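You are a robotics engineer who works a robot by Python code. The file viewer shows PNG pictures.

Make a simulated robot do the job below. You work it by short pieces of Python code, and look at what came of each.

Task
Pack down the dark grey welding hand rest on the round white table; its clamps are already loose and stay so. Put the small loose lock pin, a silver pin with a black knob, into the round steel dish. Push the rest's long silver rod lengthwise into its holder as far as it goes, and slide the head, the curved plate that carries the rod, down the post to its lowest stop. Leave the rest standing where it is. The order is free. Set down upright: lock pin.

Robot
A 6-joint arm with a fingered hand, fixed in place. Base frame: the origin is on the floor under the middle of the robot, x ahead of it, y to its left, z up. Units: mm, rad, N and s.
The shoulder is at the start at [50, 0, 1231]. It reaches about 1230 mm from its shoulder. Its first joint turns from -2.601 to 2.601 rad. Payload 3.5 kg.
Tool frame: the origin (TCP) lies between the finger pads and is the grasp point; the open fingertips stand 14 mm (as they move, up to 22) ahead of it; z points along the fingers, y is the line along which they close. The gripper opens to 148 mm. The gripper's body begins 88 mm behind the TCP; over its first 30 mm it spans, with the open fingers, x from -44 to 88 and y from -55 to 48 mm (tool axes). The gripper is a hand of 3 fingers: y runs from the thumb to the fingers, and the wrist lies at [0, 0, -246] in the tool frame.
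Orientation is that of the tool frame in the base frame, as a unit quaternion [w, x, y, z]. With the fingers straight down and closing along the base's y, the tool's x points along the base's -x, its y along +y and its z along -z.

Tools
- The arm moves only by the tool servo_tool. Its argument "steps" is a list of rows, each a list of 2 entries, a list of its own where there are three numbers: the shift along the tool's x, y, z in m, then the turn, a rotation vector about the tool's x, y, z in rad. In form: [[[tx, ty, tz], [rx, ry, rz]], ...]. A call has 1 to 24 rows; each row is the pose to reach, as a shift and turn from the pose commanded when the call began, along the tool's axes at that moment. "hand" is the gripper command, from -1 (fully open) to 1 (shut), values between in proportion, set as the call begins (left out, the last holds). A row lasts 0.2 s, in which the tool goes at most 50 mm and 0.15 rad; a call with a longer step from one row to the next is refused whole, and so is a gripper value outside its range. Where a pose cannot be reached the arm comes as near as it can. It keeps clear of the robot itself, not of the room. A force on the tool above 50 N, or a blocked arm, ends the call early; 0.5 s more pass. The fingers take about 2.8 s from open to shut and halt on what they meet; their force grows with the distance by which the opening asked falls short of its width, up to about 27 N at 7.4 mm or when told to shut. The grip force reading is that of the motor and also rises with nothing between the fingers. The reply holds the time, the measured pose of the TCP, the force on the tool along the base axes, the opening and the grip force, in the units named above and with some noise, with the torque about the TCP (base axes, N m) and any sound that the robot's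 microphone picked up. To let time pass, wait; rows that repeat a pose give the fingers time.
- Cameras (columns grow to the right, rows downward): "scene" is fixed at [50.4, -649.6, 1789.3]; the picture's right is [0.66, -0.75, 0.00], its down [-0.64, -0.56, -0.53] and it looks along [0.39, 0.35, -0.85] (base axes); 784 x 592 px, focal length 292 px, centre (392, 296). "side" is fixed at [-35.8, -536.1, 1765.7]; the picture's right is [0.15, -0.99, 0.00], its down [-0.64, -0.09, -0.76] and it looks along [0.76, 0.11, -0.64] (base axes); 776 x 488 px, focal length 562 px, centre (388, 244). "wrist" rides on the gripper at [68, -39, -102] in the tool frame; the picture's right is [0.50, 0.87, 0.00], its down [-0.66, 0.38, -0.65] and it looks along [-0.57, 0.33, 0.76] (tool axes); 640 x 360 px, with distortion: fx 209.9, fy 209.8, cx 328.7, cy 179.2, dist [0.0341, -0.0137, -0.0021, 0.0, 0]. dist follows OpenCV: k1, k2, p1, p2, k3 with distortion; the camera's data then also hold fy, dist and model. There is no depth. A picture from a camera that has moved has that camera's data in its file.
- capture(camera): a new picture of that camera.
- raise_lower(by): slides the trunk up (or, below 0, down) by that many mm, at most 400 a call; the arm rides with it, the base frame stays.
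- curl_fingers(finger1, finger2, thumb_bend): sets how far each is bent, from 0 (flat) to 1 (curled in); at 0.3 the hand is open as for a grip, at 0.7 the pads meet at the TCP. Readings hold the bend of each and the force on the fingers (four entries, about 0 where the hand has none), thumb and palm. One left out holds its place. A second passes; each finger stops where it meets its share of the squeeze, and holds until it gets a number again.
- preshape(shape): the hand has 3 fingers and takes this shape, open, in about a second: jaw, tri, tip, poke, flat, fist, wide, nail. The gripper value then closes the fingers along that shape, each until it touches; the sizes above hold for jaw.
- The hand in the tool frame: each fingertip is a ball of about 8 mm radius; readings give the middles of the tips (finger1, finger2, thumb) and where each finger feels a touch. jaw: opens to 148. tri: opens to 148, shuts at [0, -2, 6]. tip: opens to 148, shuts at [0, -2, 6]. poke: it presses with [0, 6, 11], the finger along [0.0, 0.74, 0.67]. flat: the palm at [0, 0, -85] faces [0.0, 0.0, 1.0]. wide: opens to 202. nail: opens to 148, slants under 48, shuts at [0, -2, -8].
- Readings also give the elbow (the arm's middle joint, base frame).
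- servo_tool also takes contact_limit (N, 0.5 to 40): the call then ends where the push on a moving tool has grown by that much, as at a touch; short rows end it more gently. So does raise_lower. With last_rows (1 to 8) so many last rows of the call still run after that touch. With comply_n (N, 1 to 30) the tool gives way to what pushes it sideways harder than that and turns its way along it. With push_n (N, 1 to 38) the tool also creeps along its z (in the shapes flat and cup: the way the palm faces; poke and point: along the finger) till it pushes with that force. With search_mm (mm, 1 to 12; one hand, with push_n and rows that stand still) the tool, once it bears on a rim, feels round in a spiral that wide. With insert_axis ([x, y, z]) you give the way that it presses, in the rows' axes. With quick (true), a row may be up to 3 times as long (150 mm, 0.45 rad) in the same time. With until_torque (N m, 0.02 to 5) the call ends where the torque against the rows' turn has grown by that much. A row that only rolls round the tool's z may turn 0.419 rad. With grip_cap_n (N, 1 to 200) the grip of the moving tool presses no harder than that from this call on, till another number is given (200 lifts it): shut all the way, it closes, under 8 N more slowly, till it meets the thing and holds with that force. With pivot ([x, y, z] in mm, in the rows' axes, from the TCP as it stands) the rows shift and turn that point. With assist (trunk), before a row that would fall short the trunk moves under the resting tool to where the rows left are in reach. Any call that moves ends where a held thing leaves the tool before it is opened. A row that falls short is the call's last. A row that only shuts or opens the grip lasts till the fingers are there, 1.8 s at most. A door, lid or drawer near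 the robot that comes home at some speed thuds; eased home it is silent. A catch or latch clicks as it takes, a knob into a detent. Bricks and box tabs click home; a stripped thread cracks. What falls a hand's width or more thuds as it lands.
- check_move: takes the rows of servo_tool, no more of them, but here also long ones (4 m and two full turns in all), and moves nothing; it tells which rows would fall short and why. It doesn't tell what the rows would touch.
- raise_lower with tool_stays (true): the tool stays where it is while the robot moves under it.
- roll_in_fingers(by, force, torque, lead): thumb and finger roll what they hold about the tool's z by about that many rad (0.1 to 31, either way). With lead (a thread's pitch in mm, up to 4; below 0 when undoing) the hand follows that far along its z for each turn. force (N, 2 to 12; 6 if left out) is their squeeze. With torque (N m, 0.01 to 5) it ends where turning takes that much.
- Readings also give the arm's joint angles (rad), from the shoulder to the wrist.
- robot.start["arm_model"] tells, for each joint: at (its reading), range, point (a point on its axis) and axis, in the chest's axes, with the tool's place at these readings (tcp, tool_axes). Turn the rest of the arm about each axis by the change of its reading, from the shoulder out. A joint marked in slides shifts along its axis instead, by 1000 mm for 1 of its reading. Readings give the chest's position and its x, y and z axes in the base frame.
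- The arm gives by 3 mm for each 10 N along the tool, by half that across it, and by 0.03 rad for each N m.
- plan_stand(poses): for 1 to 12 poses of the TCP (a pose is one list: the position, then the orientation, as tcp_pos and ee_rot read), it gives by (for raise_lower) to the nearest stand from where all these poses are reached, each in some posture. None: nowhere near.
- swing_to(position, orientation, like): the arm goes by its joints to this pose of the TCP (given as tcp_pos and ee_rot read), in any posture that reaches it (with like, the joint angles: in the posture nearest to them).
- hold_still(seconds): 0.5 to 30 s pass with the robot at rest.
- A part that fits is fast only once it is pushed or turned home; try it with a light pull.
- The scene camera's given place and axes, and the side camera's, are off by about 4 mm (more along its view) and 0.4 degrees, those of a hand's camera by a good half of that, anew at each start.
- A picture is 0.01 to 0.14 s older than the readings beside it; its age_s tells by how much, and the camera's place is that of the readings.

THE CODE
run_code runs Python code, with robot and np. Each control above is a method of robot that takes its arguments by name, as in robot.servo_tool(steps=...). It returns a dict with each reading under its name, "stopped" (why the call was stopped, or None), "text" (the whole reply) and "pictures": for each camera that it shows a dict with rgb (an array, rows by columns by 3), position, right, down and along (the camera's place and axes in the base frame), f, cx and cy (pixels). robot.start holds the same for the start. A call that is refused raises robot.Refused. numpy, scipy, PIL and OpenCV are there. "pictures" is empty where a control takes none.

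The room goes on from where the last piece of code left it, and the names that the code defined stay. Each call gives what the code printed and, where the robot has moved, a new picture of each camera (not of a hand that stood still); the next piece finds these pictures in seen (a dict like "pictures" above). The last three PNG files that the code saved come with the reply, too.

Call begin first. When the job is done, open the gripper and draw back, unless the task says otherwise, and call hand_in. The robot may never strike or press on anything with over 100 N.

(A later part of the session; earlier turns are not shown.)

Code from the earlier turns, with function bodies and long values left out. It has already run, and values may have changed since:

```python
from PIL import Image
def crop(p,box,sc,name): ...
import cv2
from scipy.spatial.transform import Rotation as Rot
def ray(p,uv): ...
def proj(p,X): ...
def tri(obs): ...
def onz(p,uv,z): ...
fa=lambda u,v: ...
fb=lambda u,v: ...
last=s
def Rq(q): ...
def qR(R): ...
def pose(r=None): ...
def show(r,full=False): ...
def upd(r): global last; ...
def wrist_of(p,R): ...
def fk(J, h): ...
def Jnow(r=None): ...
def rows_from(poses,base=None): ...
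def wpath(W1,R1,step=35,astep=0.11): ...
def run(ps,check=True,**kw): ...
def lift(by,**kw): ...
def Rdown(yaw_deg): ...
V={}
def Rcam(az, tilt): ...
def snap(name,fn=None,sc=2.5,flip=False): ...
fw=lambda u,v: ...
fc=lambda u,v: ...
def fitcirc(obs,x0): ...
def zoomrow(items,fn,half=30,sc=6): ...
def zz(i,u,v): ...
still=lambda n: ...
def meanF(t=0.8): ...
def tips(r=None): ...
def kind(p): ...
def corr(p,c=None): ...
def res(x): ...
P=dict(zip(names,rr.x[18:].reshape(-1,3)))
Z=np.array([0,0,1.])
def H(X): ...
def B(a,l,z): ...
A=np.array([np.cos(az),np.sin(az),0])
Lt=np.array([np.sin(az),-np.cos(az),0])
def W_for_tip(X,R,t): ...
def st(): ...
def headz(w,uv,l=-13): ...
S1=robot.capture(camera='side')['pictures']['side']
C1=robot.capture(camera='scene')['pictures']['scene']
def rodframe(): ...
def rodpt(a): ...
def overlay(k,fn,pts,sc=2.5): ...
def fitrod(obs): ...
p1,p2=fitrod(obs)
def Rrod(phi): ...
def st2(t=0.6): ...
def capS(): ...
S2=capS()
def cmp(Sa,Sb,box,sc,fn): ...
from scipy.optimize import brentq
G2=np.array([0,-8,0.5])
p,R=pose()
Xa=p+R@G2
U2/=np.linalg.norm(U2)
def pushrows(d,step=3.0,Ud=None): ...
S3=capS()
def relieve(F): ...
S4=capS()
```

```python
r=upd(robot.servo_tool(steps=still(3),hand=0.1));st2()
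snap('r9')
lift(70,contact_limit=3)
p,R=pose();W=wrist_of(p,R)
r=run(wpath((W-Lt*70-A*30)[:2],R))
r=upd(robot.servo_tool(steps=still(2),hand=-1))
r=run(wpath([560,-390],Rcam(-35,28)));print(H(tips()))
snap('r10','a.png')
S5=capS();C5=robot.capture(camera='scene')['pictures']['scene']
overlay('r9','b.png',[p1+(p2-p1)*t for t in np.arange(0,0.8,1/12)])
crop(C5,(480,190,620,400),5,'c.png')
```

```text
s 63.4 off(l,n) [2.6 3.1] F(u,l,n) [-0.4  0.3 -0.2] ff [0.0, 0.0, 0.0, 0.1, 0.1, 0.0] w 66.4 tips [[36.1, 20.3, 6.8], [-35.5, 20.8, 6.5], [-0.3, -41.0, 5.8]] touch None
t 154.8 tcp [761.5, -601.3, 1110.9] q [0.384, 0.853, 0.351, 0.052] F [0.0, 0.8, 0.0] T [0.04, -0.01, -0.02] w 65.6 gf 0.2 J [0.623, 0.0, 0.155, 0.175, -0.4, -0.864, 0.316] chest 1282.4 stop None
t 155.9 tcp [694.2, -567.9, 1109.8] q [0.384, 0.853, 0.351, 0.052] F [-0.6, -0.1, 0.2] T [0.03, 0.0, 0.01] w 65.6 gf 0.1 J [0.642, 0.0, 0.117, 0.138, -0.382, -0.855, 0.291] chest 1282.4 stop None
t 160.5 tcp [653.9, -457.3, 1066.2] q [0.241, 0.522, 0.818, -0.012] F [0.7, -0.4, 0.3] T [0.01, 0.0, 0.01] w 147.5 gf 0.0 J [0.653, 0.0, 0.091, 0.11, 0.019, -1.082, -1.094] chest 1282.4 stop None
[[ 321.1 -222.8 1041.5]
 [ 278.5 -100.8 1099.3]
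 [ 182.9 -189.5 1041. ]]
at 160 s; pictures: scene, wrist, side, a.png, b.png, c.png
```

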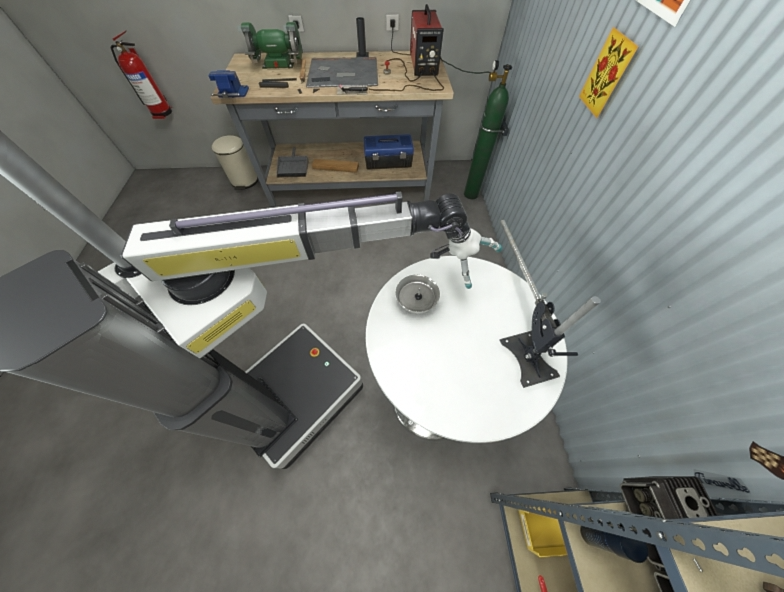

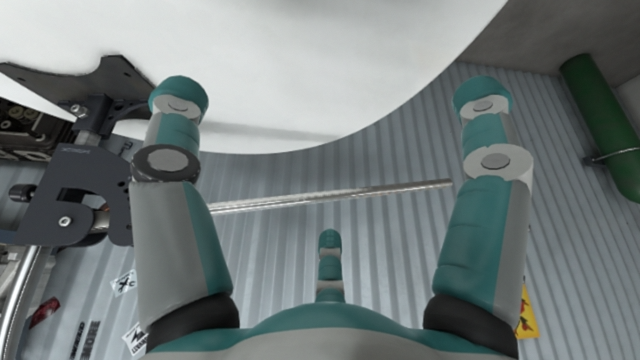

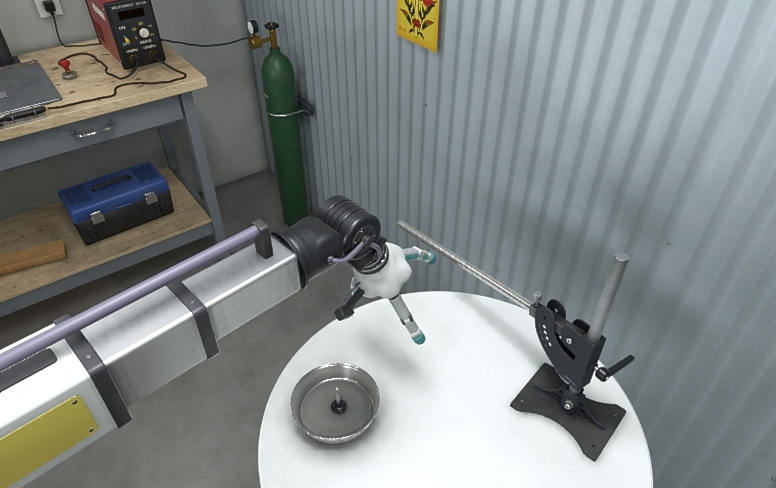

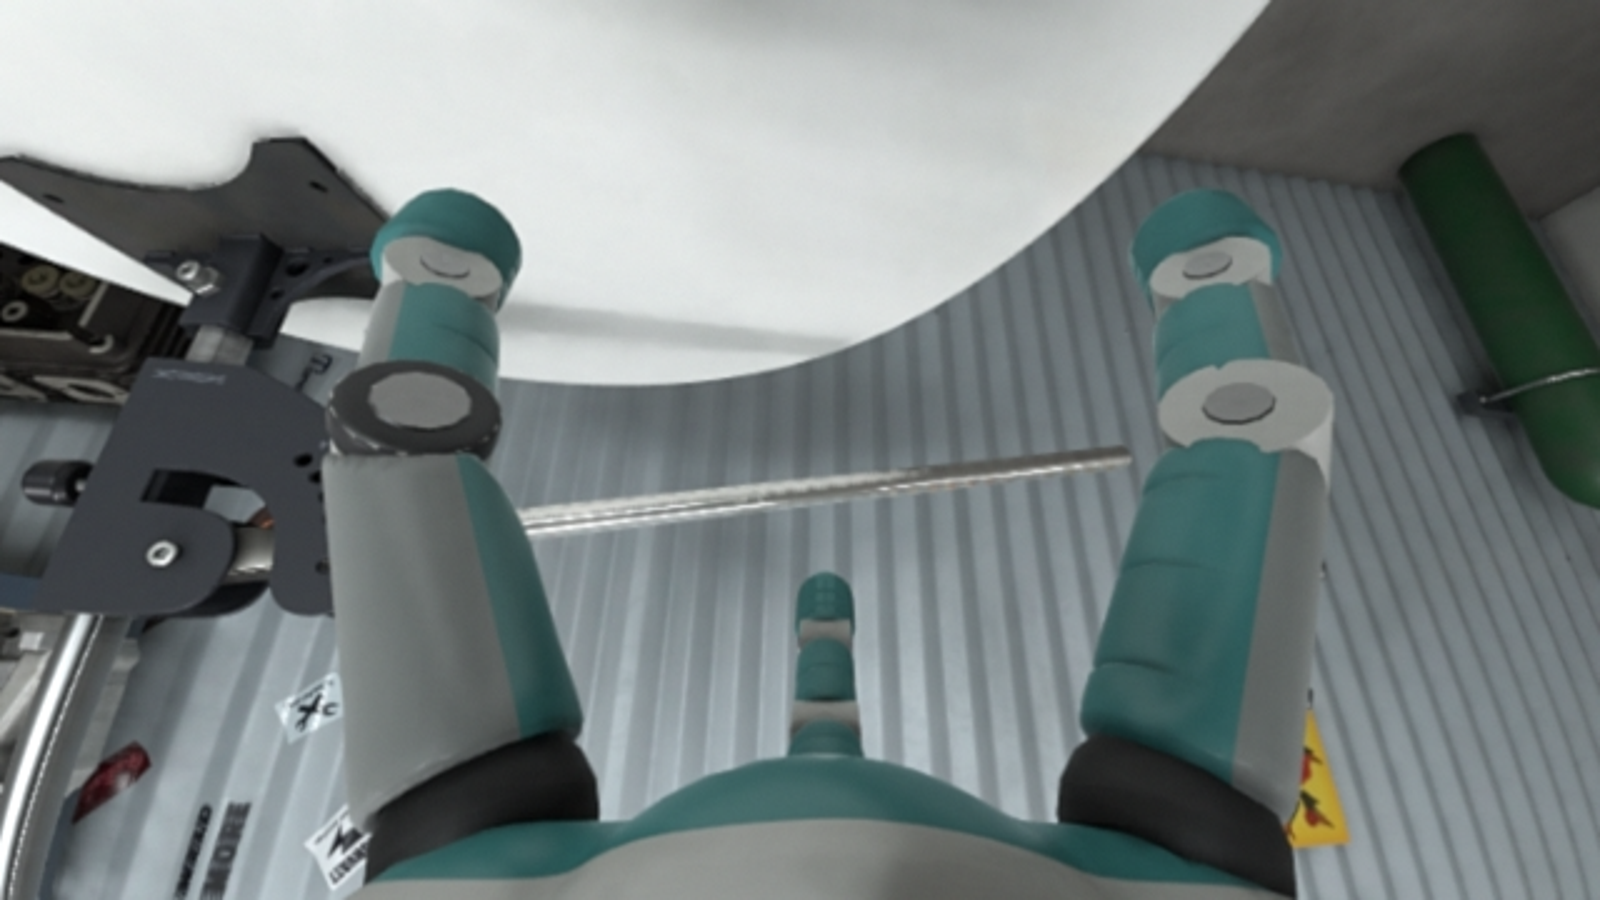

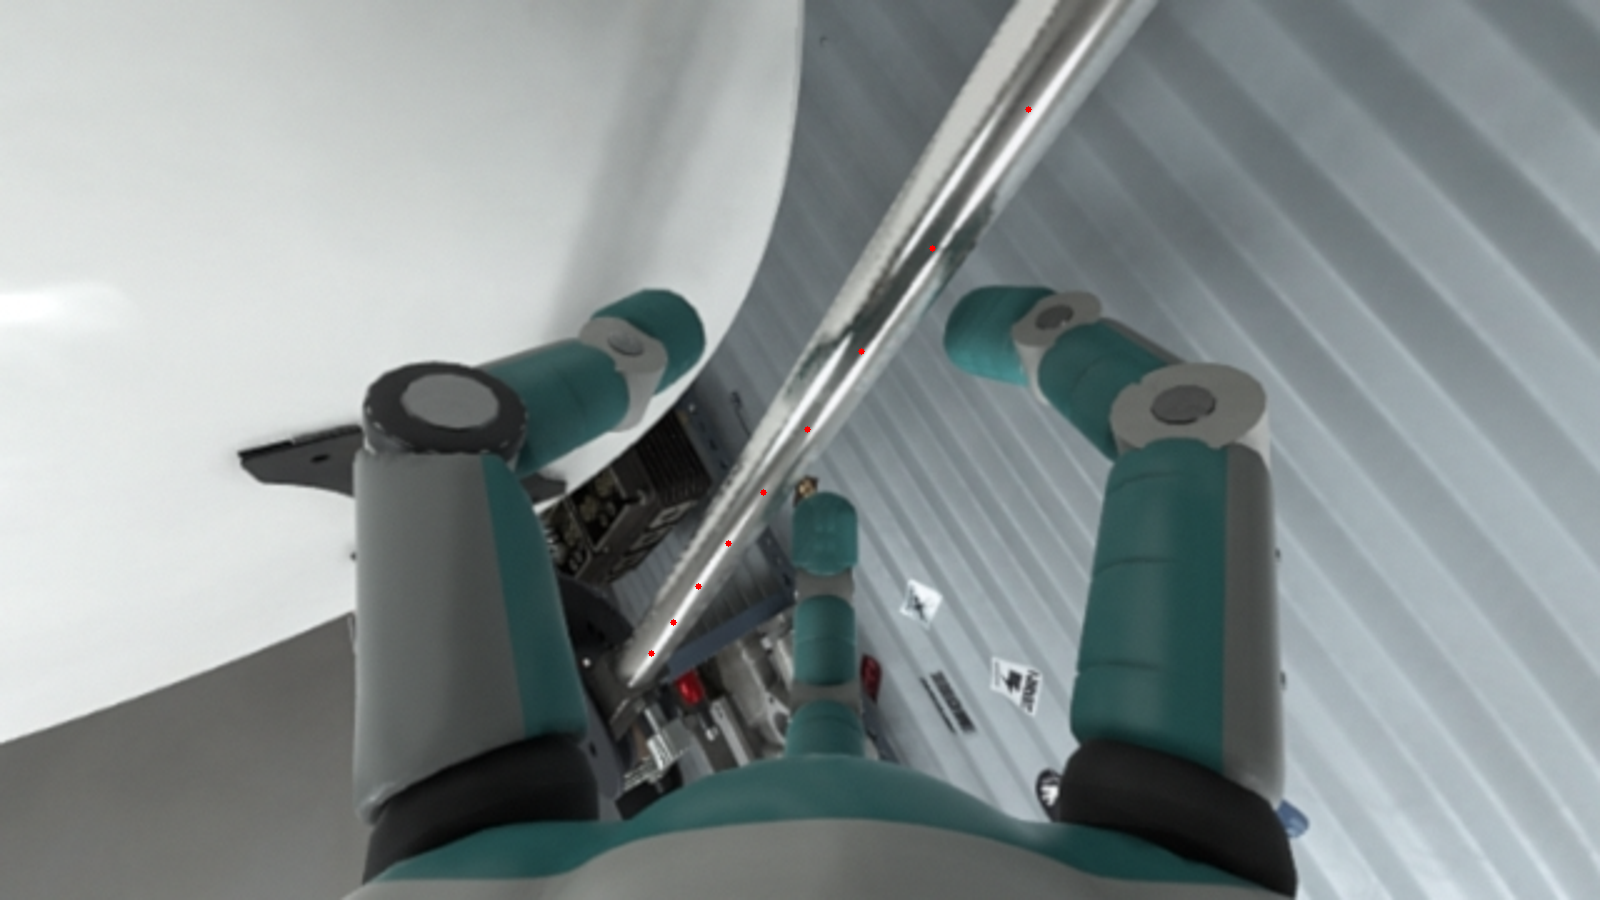

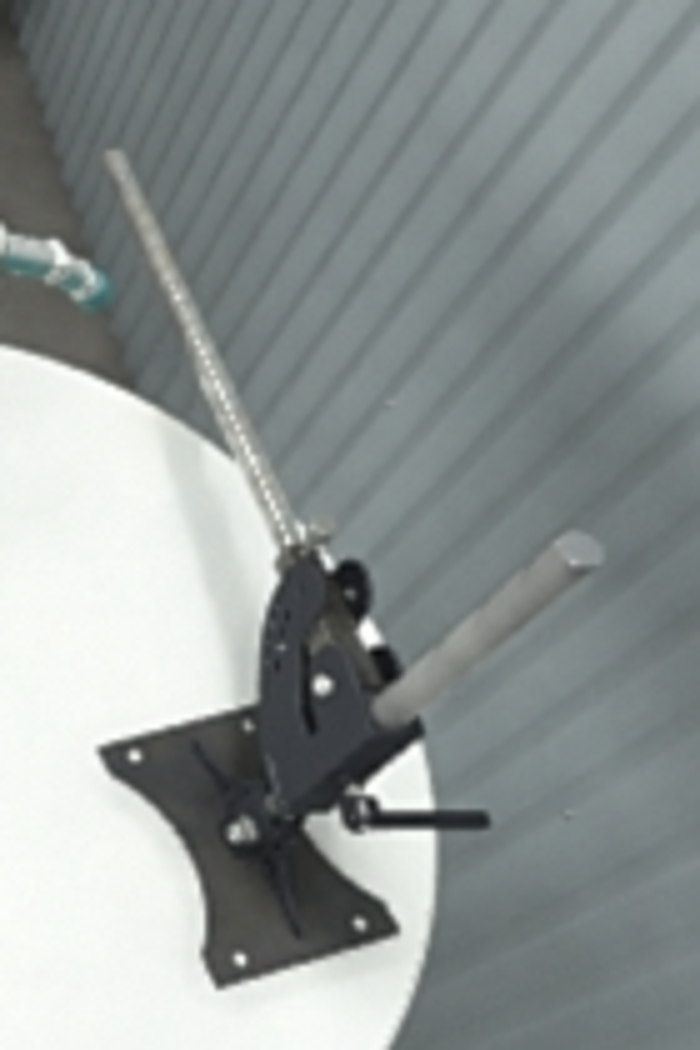

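```python
crop(S5,(385,205,425,245),12,'a.png')
X,e=tri([(corr(S5),(399,221.5)),(corr(C5),(480+113/5,190+153/5)),(corr(V['r10']),fw(1129,456))]);print(H(X),e)
X0,e=tri([(corr(C1),(503.5,214)),(corr(V['r1']),fw(1359,373)),(corr(S1),(391,214))]);print('before',H(X0),e)
Xp,e=tri([(corr(S5),(569.0,340.6)),(corr(C5),(480+322/5,190+685/5)),(corr(V['r10']),fw(162,552))]);print('pivot',H(Xp),e)
print(np.linalg.norm(X-B(25.3,2.5,1080)),np.linalg.norm(X0-B(25.3,2.5,1080)),np.linalg.norm(P['rodtip']-B(25.3,2.5,1238)))
```

```text
[515.6 -10.  990.3] [array([0.3, 0.5]), array([ 0. , -0.3]), array([0.2, 0.1])]
before [570.3   5.6 973.8] [array([-0.9, -0.4]), array([-2.2, -0.7]), array([ 0.9, -0.8])]
pivot [  25.   -18.1 1081.2] [array([-0.1,  0.4]), array([ 0.1, -0.1]), array([0.4, 0.4])]
498.5959288431651 555.274345167253 548.1649250168819
at 160 s; pictures: a.png
```

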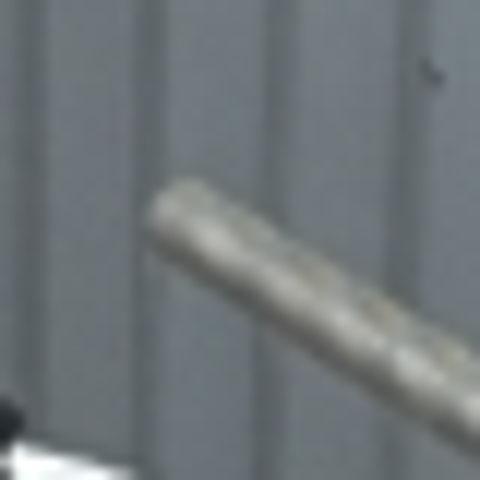

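```python
tipX=X.copy();U=tipX-B(25.3,0,1080.5);U/=np.linalg.norm(U)
print('az',np.degrees(np.arctan2(U[1],U[0])),'slope',np.degrees(np.arcsin(U[2])))
Lr=np.cross(U,Z);Lr/=np.linalg.norm(Lr);N=np.cross(U,Lr)
def Rend(phi,b=np.radians(13)):
    zp=np.cos(phi)*N+np.sin(phi)*Lr
    z=np.cos(b)*zp-np.sin(b)*U;e=np.cos(b)*U+np.sin(b)*zp  # finger-2 radial
    Mw=np.stack([e,np.cross(z,e),z],1)
    et=np.array([-np.sqrt(3)/2,.5,0]);zt=np.array([0,0,1.]);Mt=np.stack([et,np.cross(zt,et),zt],1)
    return Mw@Mt.T
Re=Rend(np.radians(35));t2=np.array([-71.0,41.0,6.0])
zp=np.cos(np.radians(35))*N+np.sin(np.radians(35))*Lr
Xe=tipX+U*24+zp*3
We=W_for_tip(Xe,Re,t2);print(We,np.hypot(We[0]-50,We[1]))
lift(30)
p,R=pose();print(wrist_of(p,R))
ps=wpath([720,-280],Re,step=30)
print('min tip z on the way',min(min((q+Q@np.array(t))[2] for t in last['fingertips']) for q,Q in ps))
r=run(ps);print(H(tips()))
snap('e0')
r=run(wpath(We[:2],Re,step=30));print(H(tips()))
snap('e1');overlay('e1','a.png',[tipX-U*t for t in np.arange(0,200,25)])
overlay('e0','b.png',[tipX-U*t for t in np.arange(0,200,25)])
```

```text
az 42.16759091534662 slope -10.417894662688719
[ 882.8 -276.2 1200.2] 877.4222710915711
t 161.3 tcp [654.4, -455.6, 1096.4] q [0.24, 0.522, 0.818, -0.012] F [0.5, -0.9, 0.0] T [0.01, -0.01, 0.03] w 147.5 gf 0.0 J [0.653, 0.0, 0.093, 0.11, 0.019, -1.086, -1.091] chest 1315.4 stop None
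[ 560.9 -389.2 1313.7]
min tip z on the way 1052.0238166161337
t 164.7 tcp [744.4, -441.1, 1130.1] q [0.022, -0.096, 0.928, -0.358] F [-0.3, -1.2, -0.2] T [0.02, 0.04, 0.0] w 147.5 gf 0.1 J [0.396, 0.0, 0.133, 0.15, -0.651, -1.206, -2.049] chest 1311.9 stop None
[[ 290.3 -185.  1100. ]
 [ 413.1 -114.9 1096.2]
 [ 307.3  -69.1 1180.5]]
t 166.4 tcp [907.7, -441.3, 1129.5] q [0.019, -0.089, 0.93, -0.357] F [0.0, 0.5, 0.0] T [0.06, 0.02, 0.01] w 147.5 gf 0.1 J [0.321, 0.0, 0.211, 0.229, -0.675, -1.264, -1.974] chest 1311.9 stop None
[[ 414.3  -78.5 1099.5]
 [ 536.1   -6.5 1095.6]
 [ 429.5   37.8 1179.7]]
at 166 s; pictures: scene, wrist, side, a.png, b.png
```

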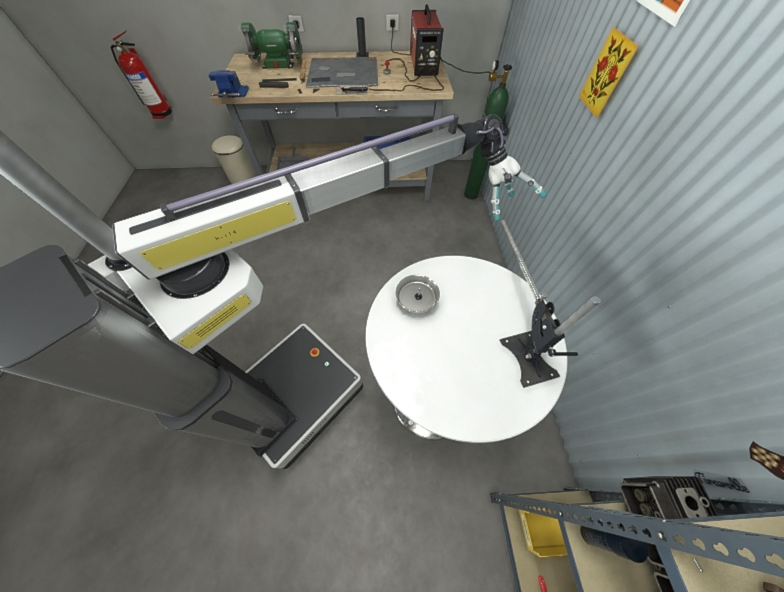

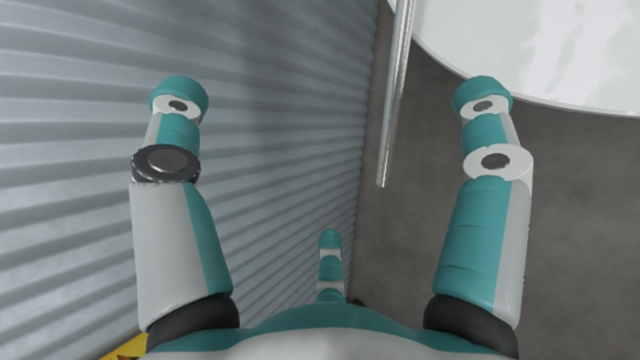

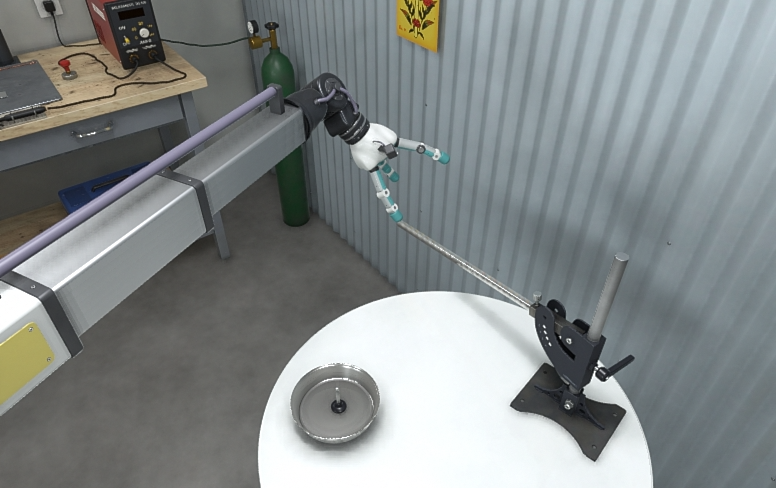

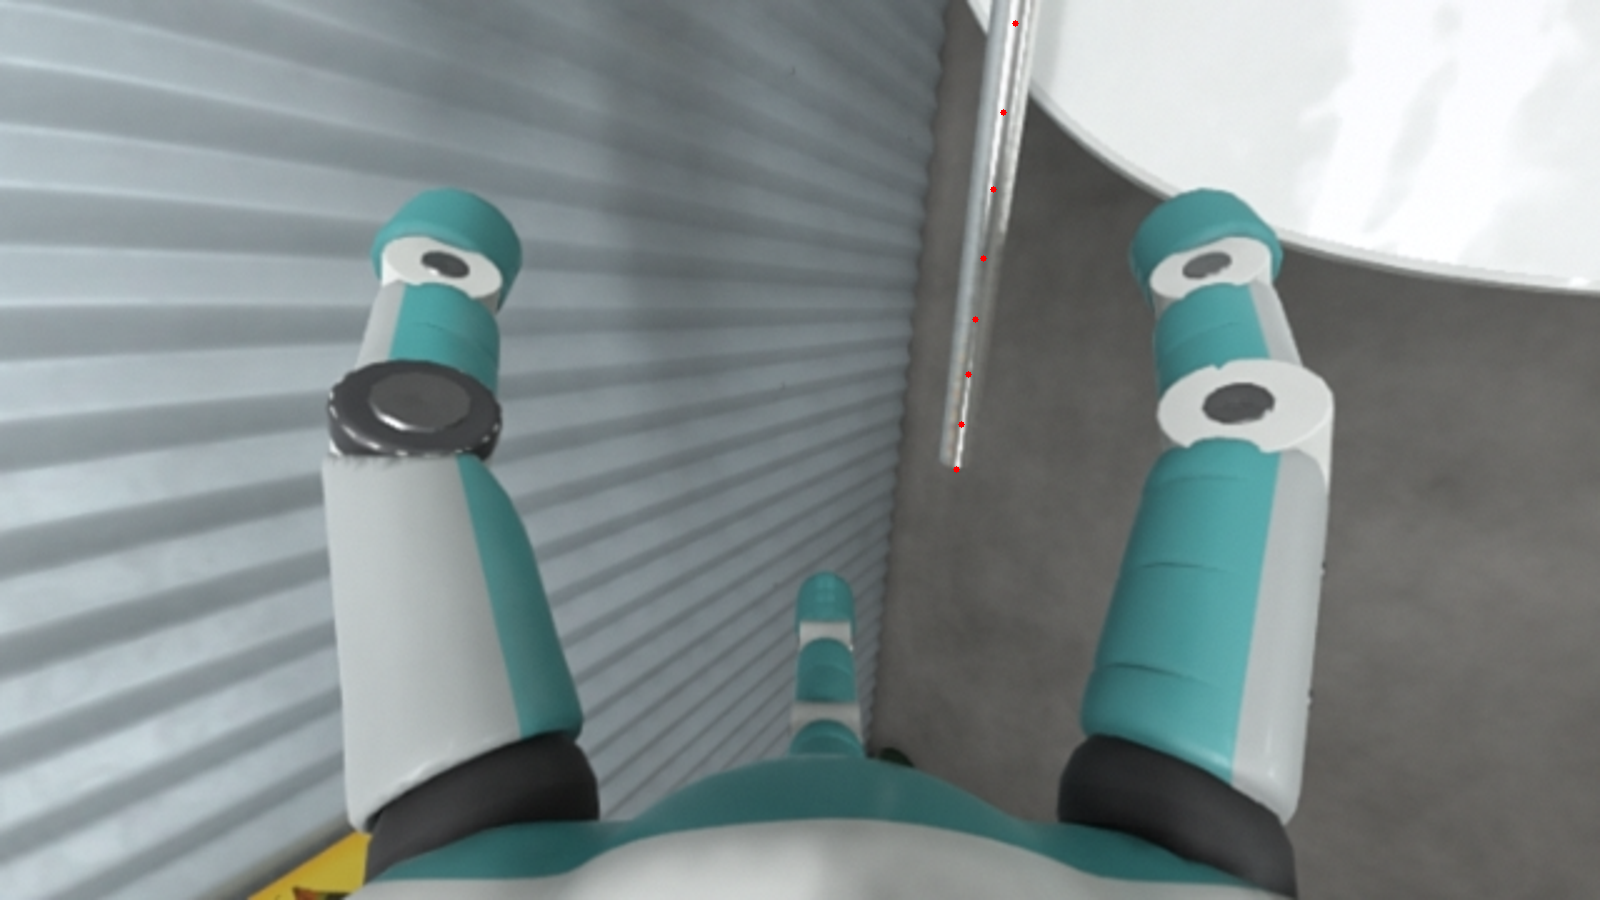

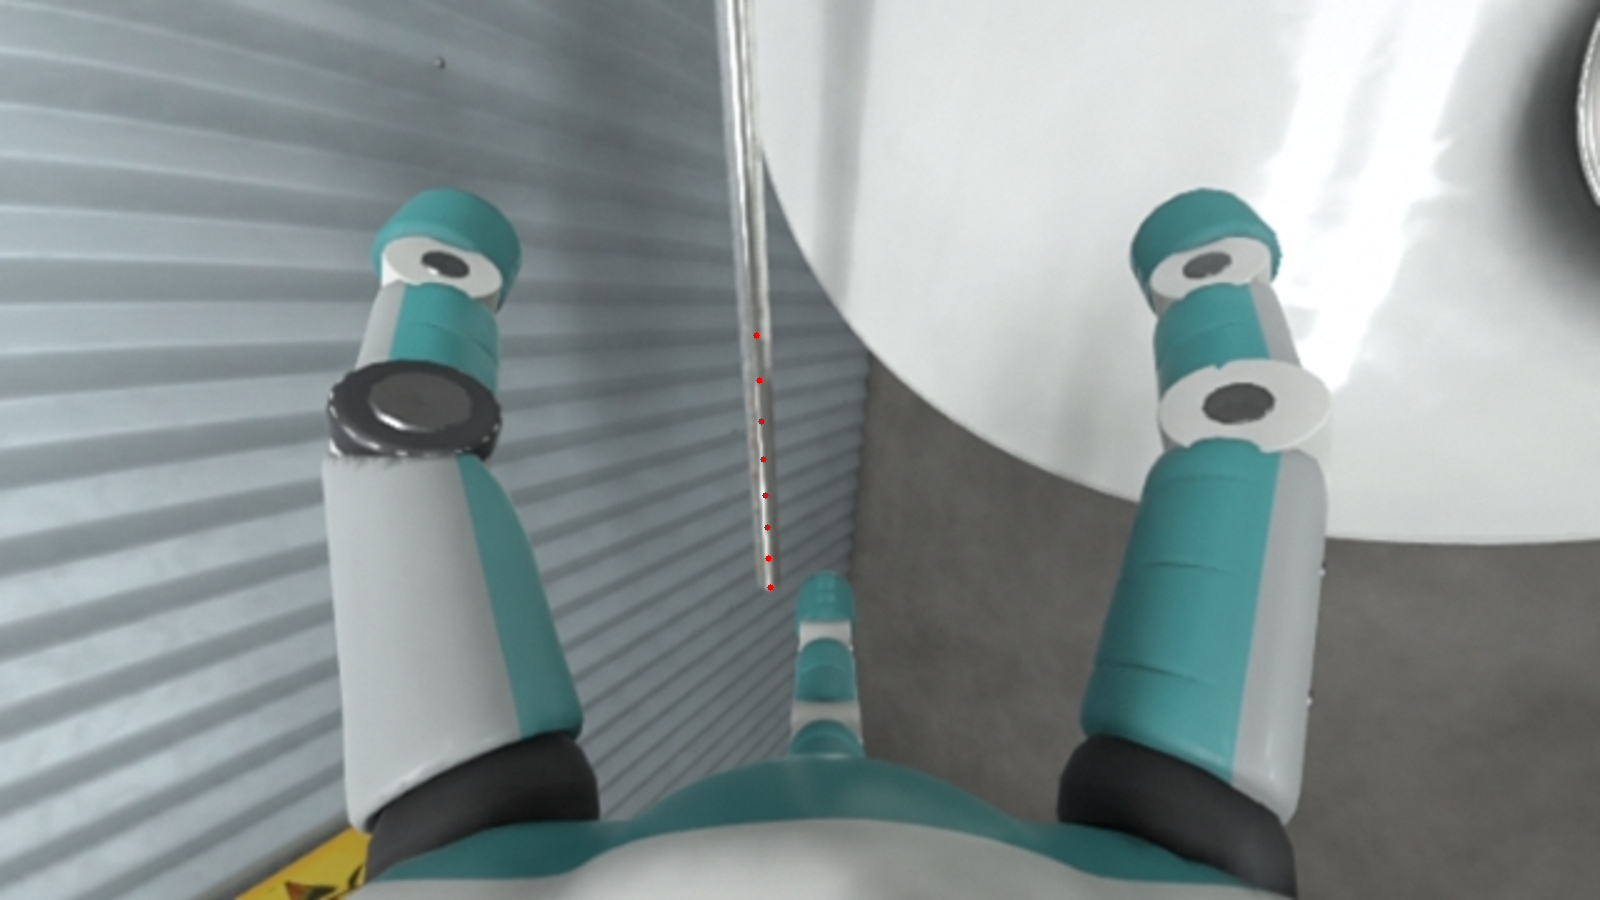

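```python
X,e=tri([(corr(S5),(399,221.5)),(corr(C5),(480+113/5,190+153/5)),(corr(V['r10']),fw(1129,456)),(corr(V['e1']),fw(955,464)),(corr(V['e0']),fw(768,587))]);print(H(X),e)
tipX=X;Xe=tipX+U*24+zp*3
We=W_for_tip(Xe,Re,t2)
lift(-70,contact_limit=3)
run(wpath(We[:2],Re))
p,R=pose();lift(We[2]-wrist_of(p,R)[2],contact_limit=3)
def st3(t=0.6):
    r=upd(robot.hold_still(seconds=t));F=np.array(r['mean force']);d=tips()[1]-tipX
    Fv=np.array([F@v for v in (U,Lr,N)])
    print('  finger rel. end (u,l,n)',np.array([d@v for v in (U,Lr,N)]),'F(u,l,n)',Fv,'ff2',r['finger forces'][1],'t2',r['fingertips'][1],'touch',r.get('touch'))
    return Fv
st3()
snap('e2');overlay('e2','a.png',[tipX-U*t for t in np.arange(0,200,25)])
S6=capS();crop(S6,(340,150,480,290),6,'b.png')
```

```text
[514.1 -10.4 991.6] [array([0.6, 0.4]), array([ 0.1, -0.2]), array([-0.2,  0.6]), array([0.4, 1.4]), array([ 0.6, -0.5])]
t 171.2 tcp [907.7, -441.1, 1061.4] q [0.02, -0.089, 0.929, -0.358] F [0.6, 0.6, 0.1] T [0.01, -0.01, -0.02] w 147.5 gf 0.0 J [0.321, 0.0, 0.211, 0.227, -0.675, -1.26, -1.974] chest 1242.2 stop None
t 171.8 tcp [908.0, -438.2, 1059.4] q [0.022, -0.095, 0.929, -0.358] F [0.0, -0.6, 0.5] T [0.0, 0.0, 0.0] w 147.5 gf 0.0 J [0.321, 0.0, 0.209, 0.227, -0.674, -1.257, -1.981] chest 1242.1 stop None
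t 174.7 tcp [907.9, -438.1, 1018.9] q [0.022, -0.095, 0.929, -0.358] F [0.3, 0.0, 1.5] T [0.0, -0.04, 0.0] w 147.5 gf 0.1 J [0.321, 0.0, 0.209, 0.227, -0.674, -1.257, -1.979] chest 1201.7 stop None
  finger rel. end (u,l,n) [25.1  1.2  1.8] F(u,l,n) [-0.6  0.2  0.1] ff2 0.1 t2 [-70.9, 41.1, 6.0] touch None
at 175 s; pictures: scene, wrist, side, a.png, b.png
```

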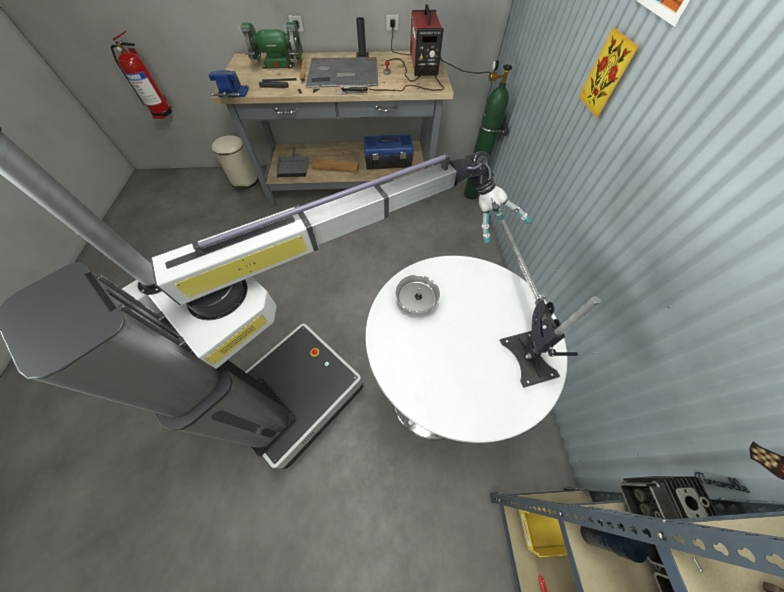

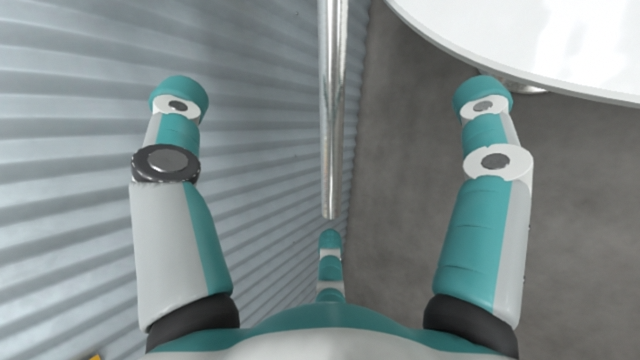

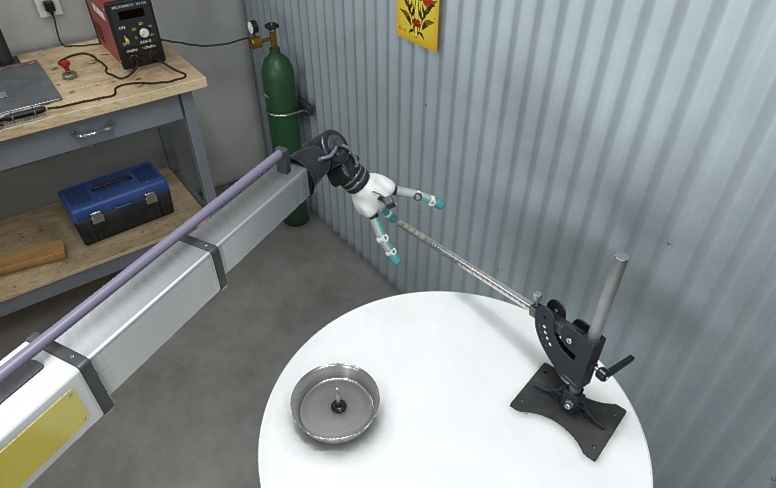

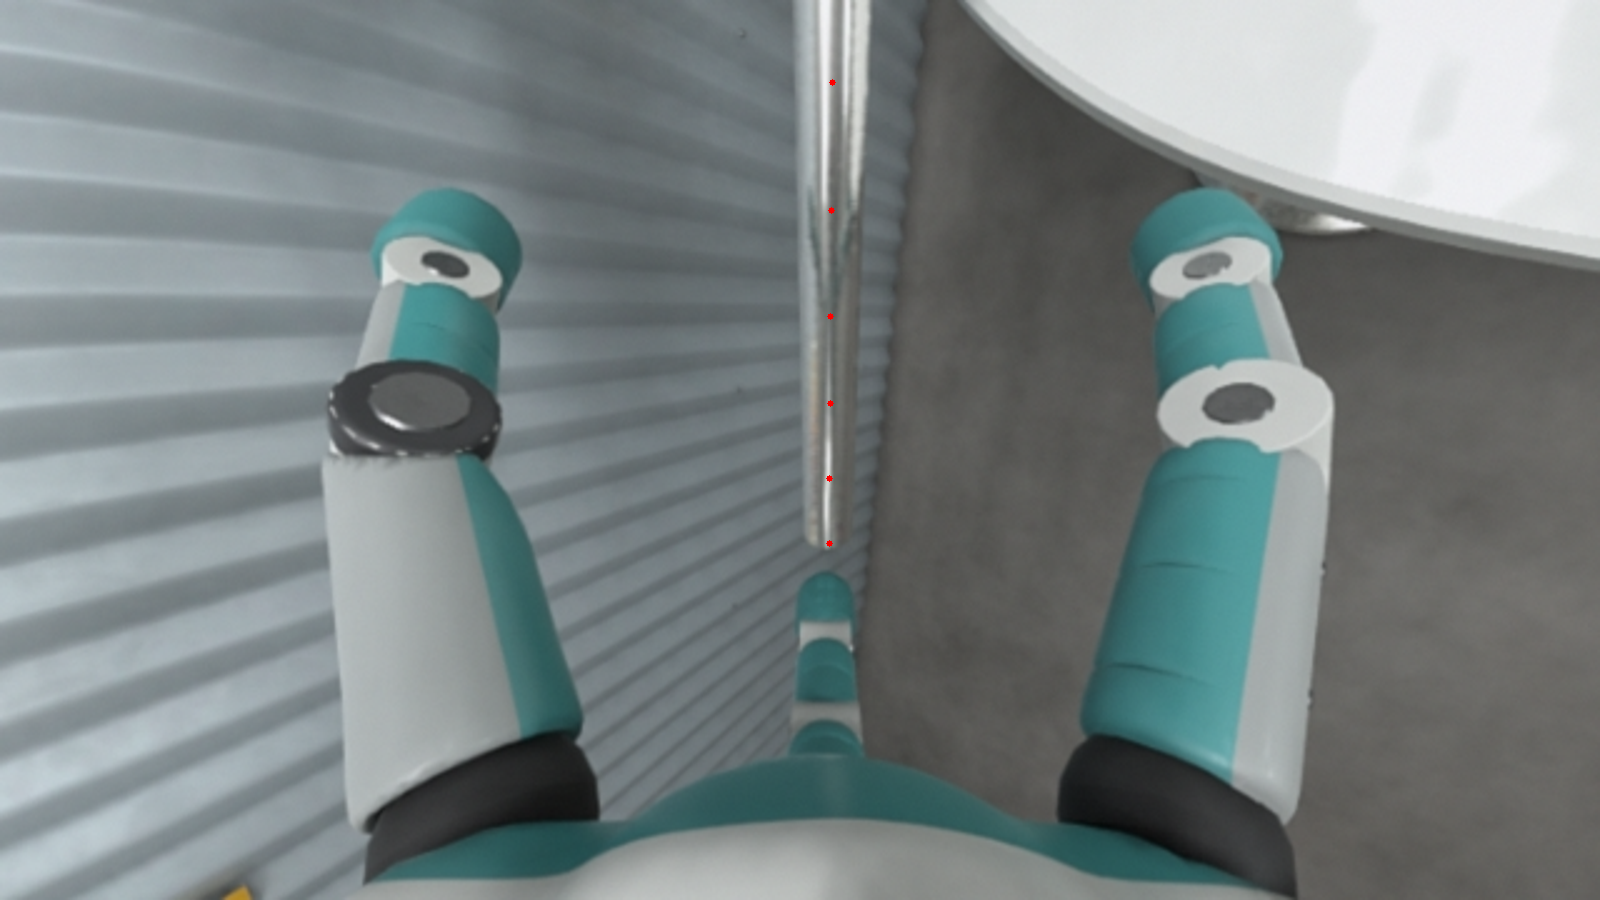

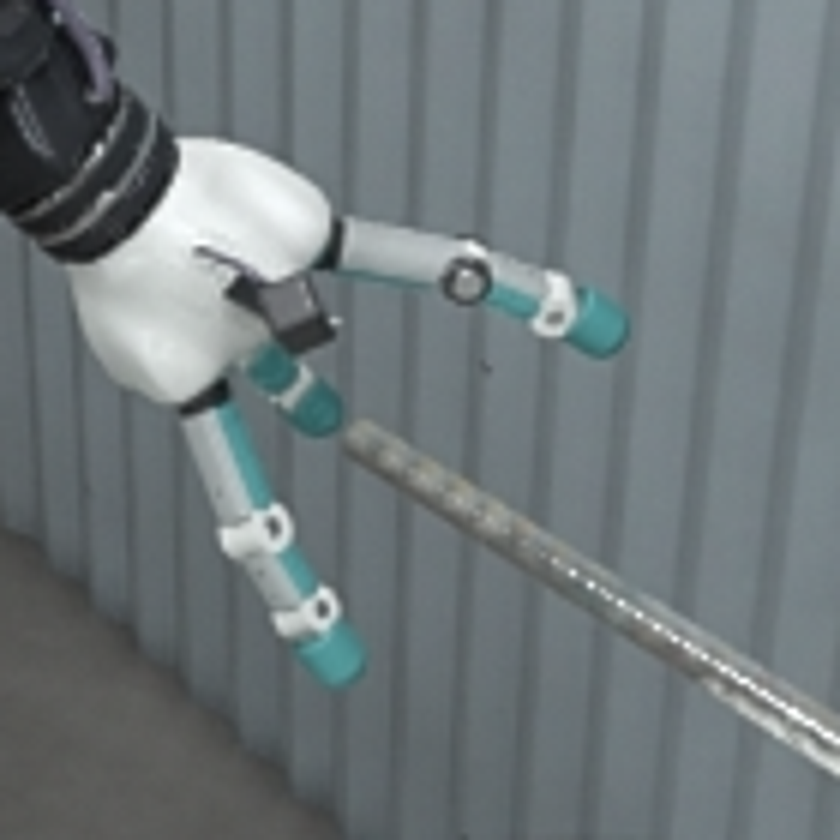

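```python
G2=np.array([-71.0,41.0,6.0]);U2=U.copy()
r=run(pushrows(12,3.0),contact_limit=3);F=st3()
for i in range(8):
    r=run(pushrows(3.5,1.2),contact_limit=4);F=st3()
    if r is None or r['stopped'] or F[0]>4.5: break
snap('e3','a.png')
S7=capS();cmp(S6,S7,(370,180,660,480),3.8,'b.png')
```

```text
t 176.6 tcp [898.7, -446.3, 1021.1] q [0.024, -0.092, 0.927, -0.362] F [0.0, 0.7, -0.2] T [0.03, 0.03, 0.03] w 147.5 gf 0.1 J [0.33, 0.0, 0.206, 0.222, -0.679, -1.243, -1.984] chest 1201.7 stop None
  finger rel. end (u,l,n) [12.3  1.7  1.9] F(u,l,n) [ 0.  -0.2  0.2] ff2 0.1 t2 [-70.9, 41.1, 6.0] touch None
t 178.1 tcp [897.4, -448.3, 1021.4] q [0.024, -0.092, 0.927, -0.363] F [0.3, 0.3, 0.0] T [0.01, 0.0, 0.02] w 147.5 gf 0.0 J [0.333, 0.0, 0.204, 0.222, -0.681, -1.239, -1.984] chest 1201.8 stop None
  finger rel. end (u,l,n) [10.4  2.4  2.2] F(u,l,n) [ 0.3 -0.2  0.3] ff2 0.0 t2 [-70.9, 41.1, 6.0] touch None
t 179.6 tcp [892.8, -450.1, 1022.4] q [0.026, -0.093, 0.925, -0.367] F [0.1, 0.0, 0.6] T [0.0, -0.02, -0.04] w 147.5 gf 0.0 J [0.337, 0.0, 0.204, 0.22, -0.684, -1.234, -1.983] chest 1201.9 stop None
  finger rel. end (u,l,n) [5.7 0.9 1.6] F(u,l,n) [-0.  -0.1  0.3] ff2 0.0 t2 [-70.9, 41.1, 6.0] touch None
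t 181.3 tcp [890.5, -452.2, 1022.0] q [0.028, -0.091, 0.925, -0.367] F [0.7, -0.1, 0.0] T [0.0, 0.0, -0.03] w 147.5 gf 0.0 J [0.34, 0.0, 0.202, 0.218, -0.684, -1.23, -1.986] chest 1202.0 stop None
  finger rel. end (u,l,n) [3.3 1.  2. ] F(u,l,n) [-0.1  0.   0.2] ff2 0.6 t2 [-72.2, 40.8, 5.3] touch [None, [-65.3, 37.4, 3.5], None]
t 183.0 tcp [889.2, -454.9, 1023.5] q [0.032, -0.094, 0.924, -0.368] F [1.3, 1.4, 0.4] T [0.04, -0.06, 0.08] w 147.8 gf 0.2 J [0.344, 0.0, 0.201, 0.216, -0.682, -1.216, -1.988] chest 1201.6 stop None
  finger rel. end (u,l,n) [1.9 2.4 1. ] F(u,l,n) [ 3.  -0.4 -0.8] ff2 3.5 t2 [-72.6, 41.1, 5.9] touch [None, [-65.4, 37.9, 2.7], None]
t 184.7 tcp [887.6, -455.4, 1022.7] q [0.033, -0.094, 0.924, -0.368] F [3.9, 3.6, -2.4] T [0.03, 0.03, 0.03] w 147.4 gf 0.1 J [0.346, 0.0, 0.201, 0.216, -0.684, -1.213, -1.988] chest 1202.7 stop None
  finger rel. end (u,l,n) [0.7 0.4 1.9] F(u,l,n) [6.3 0.  0.8] ff2 6.3 t2 [-72.6, 42.0, 5.1] touch [None, [-66.7, 39.1, 4.3], None]
at 185 s; pictures: scene, wrist, side, a.png, b.png
```

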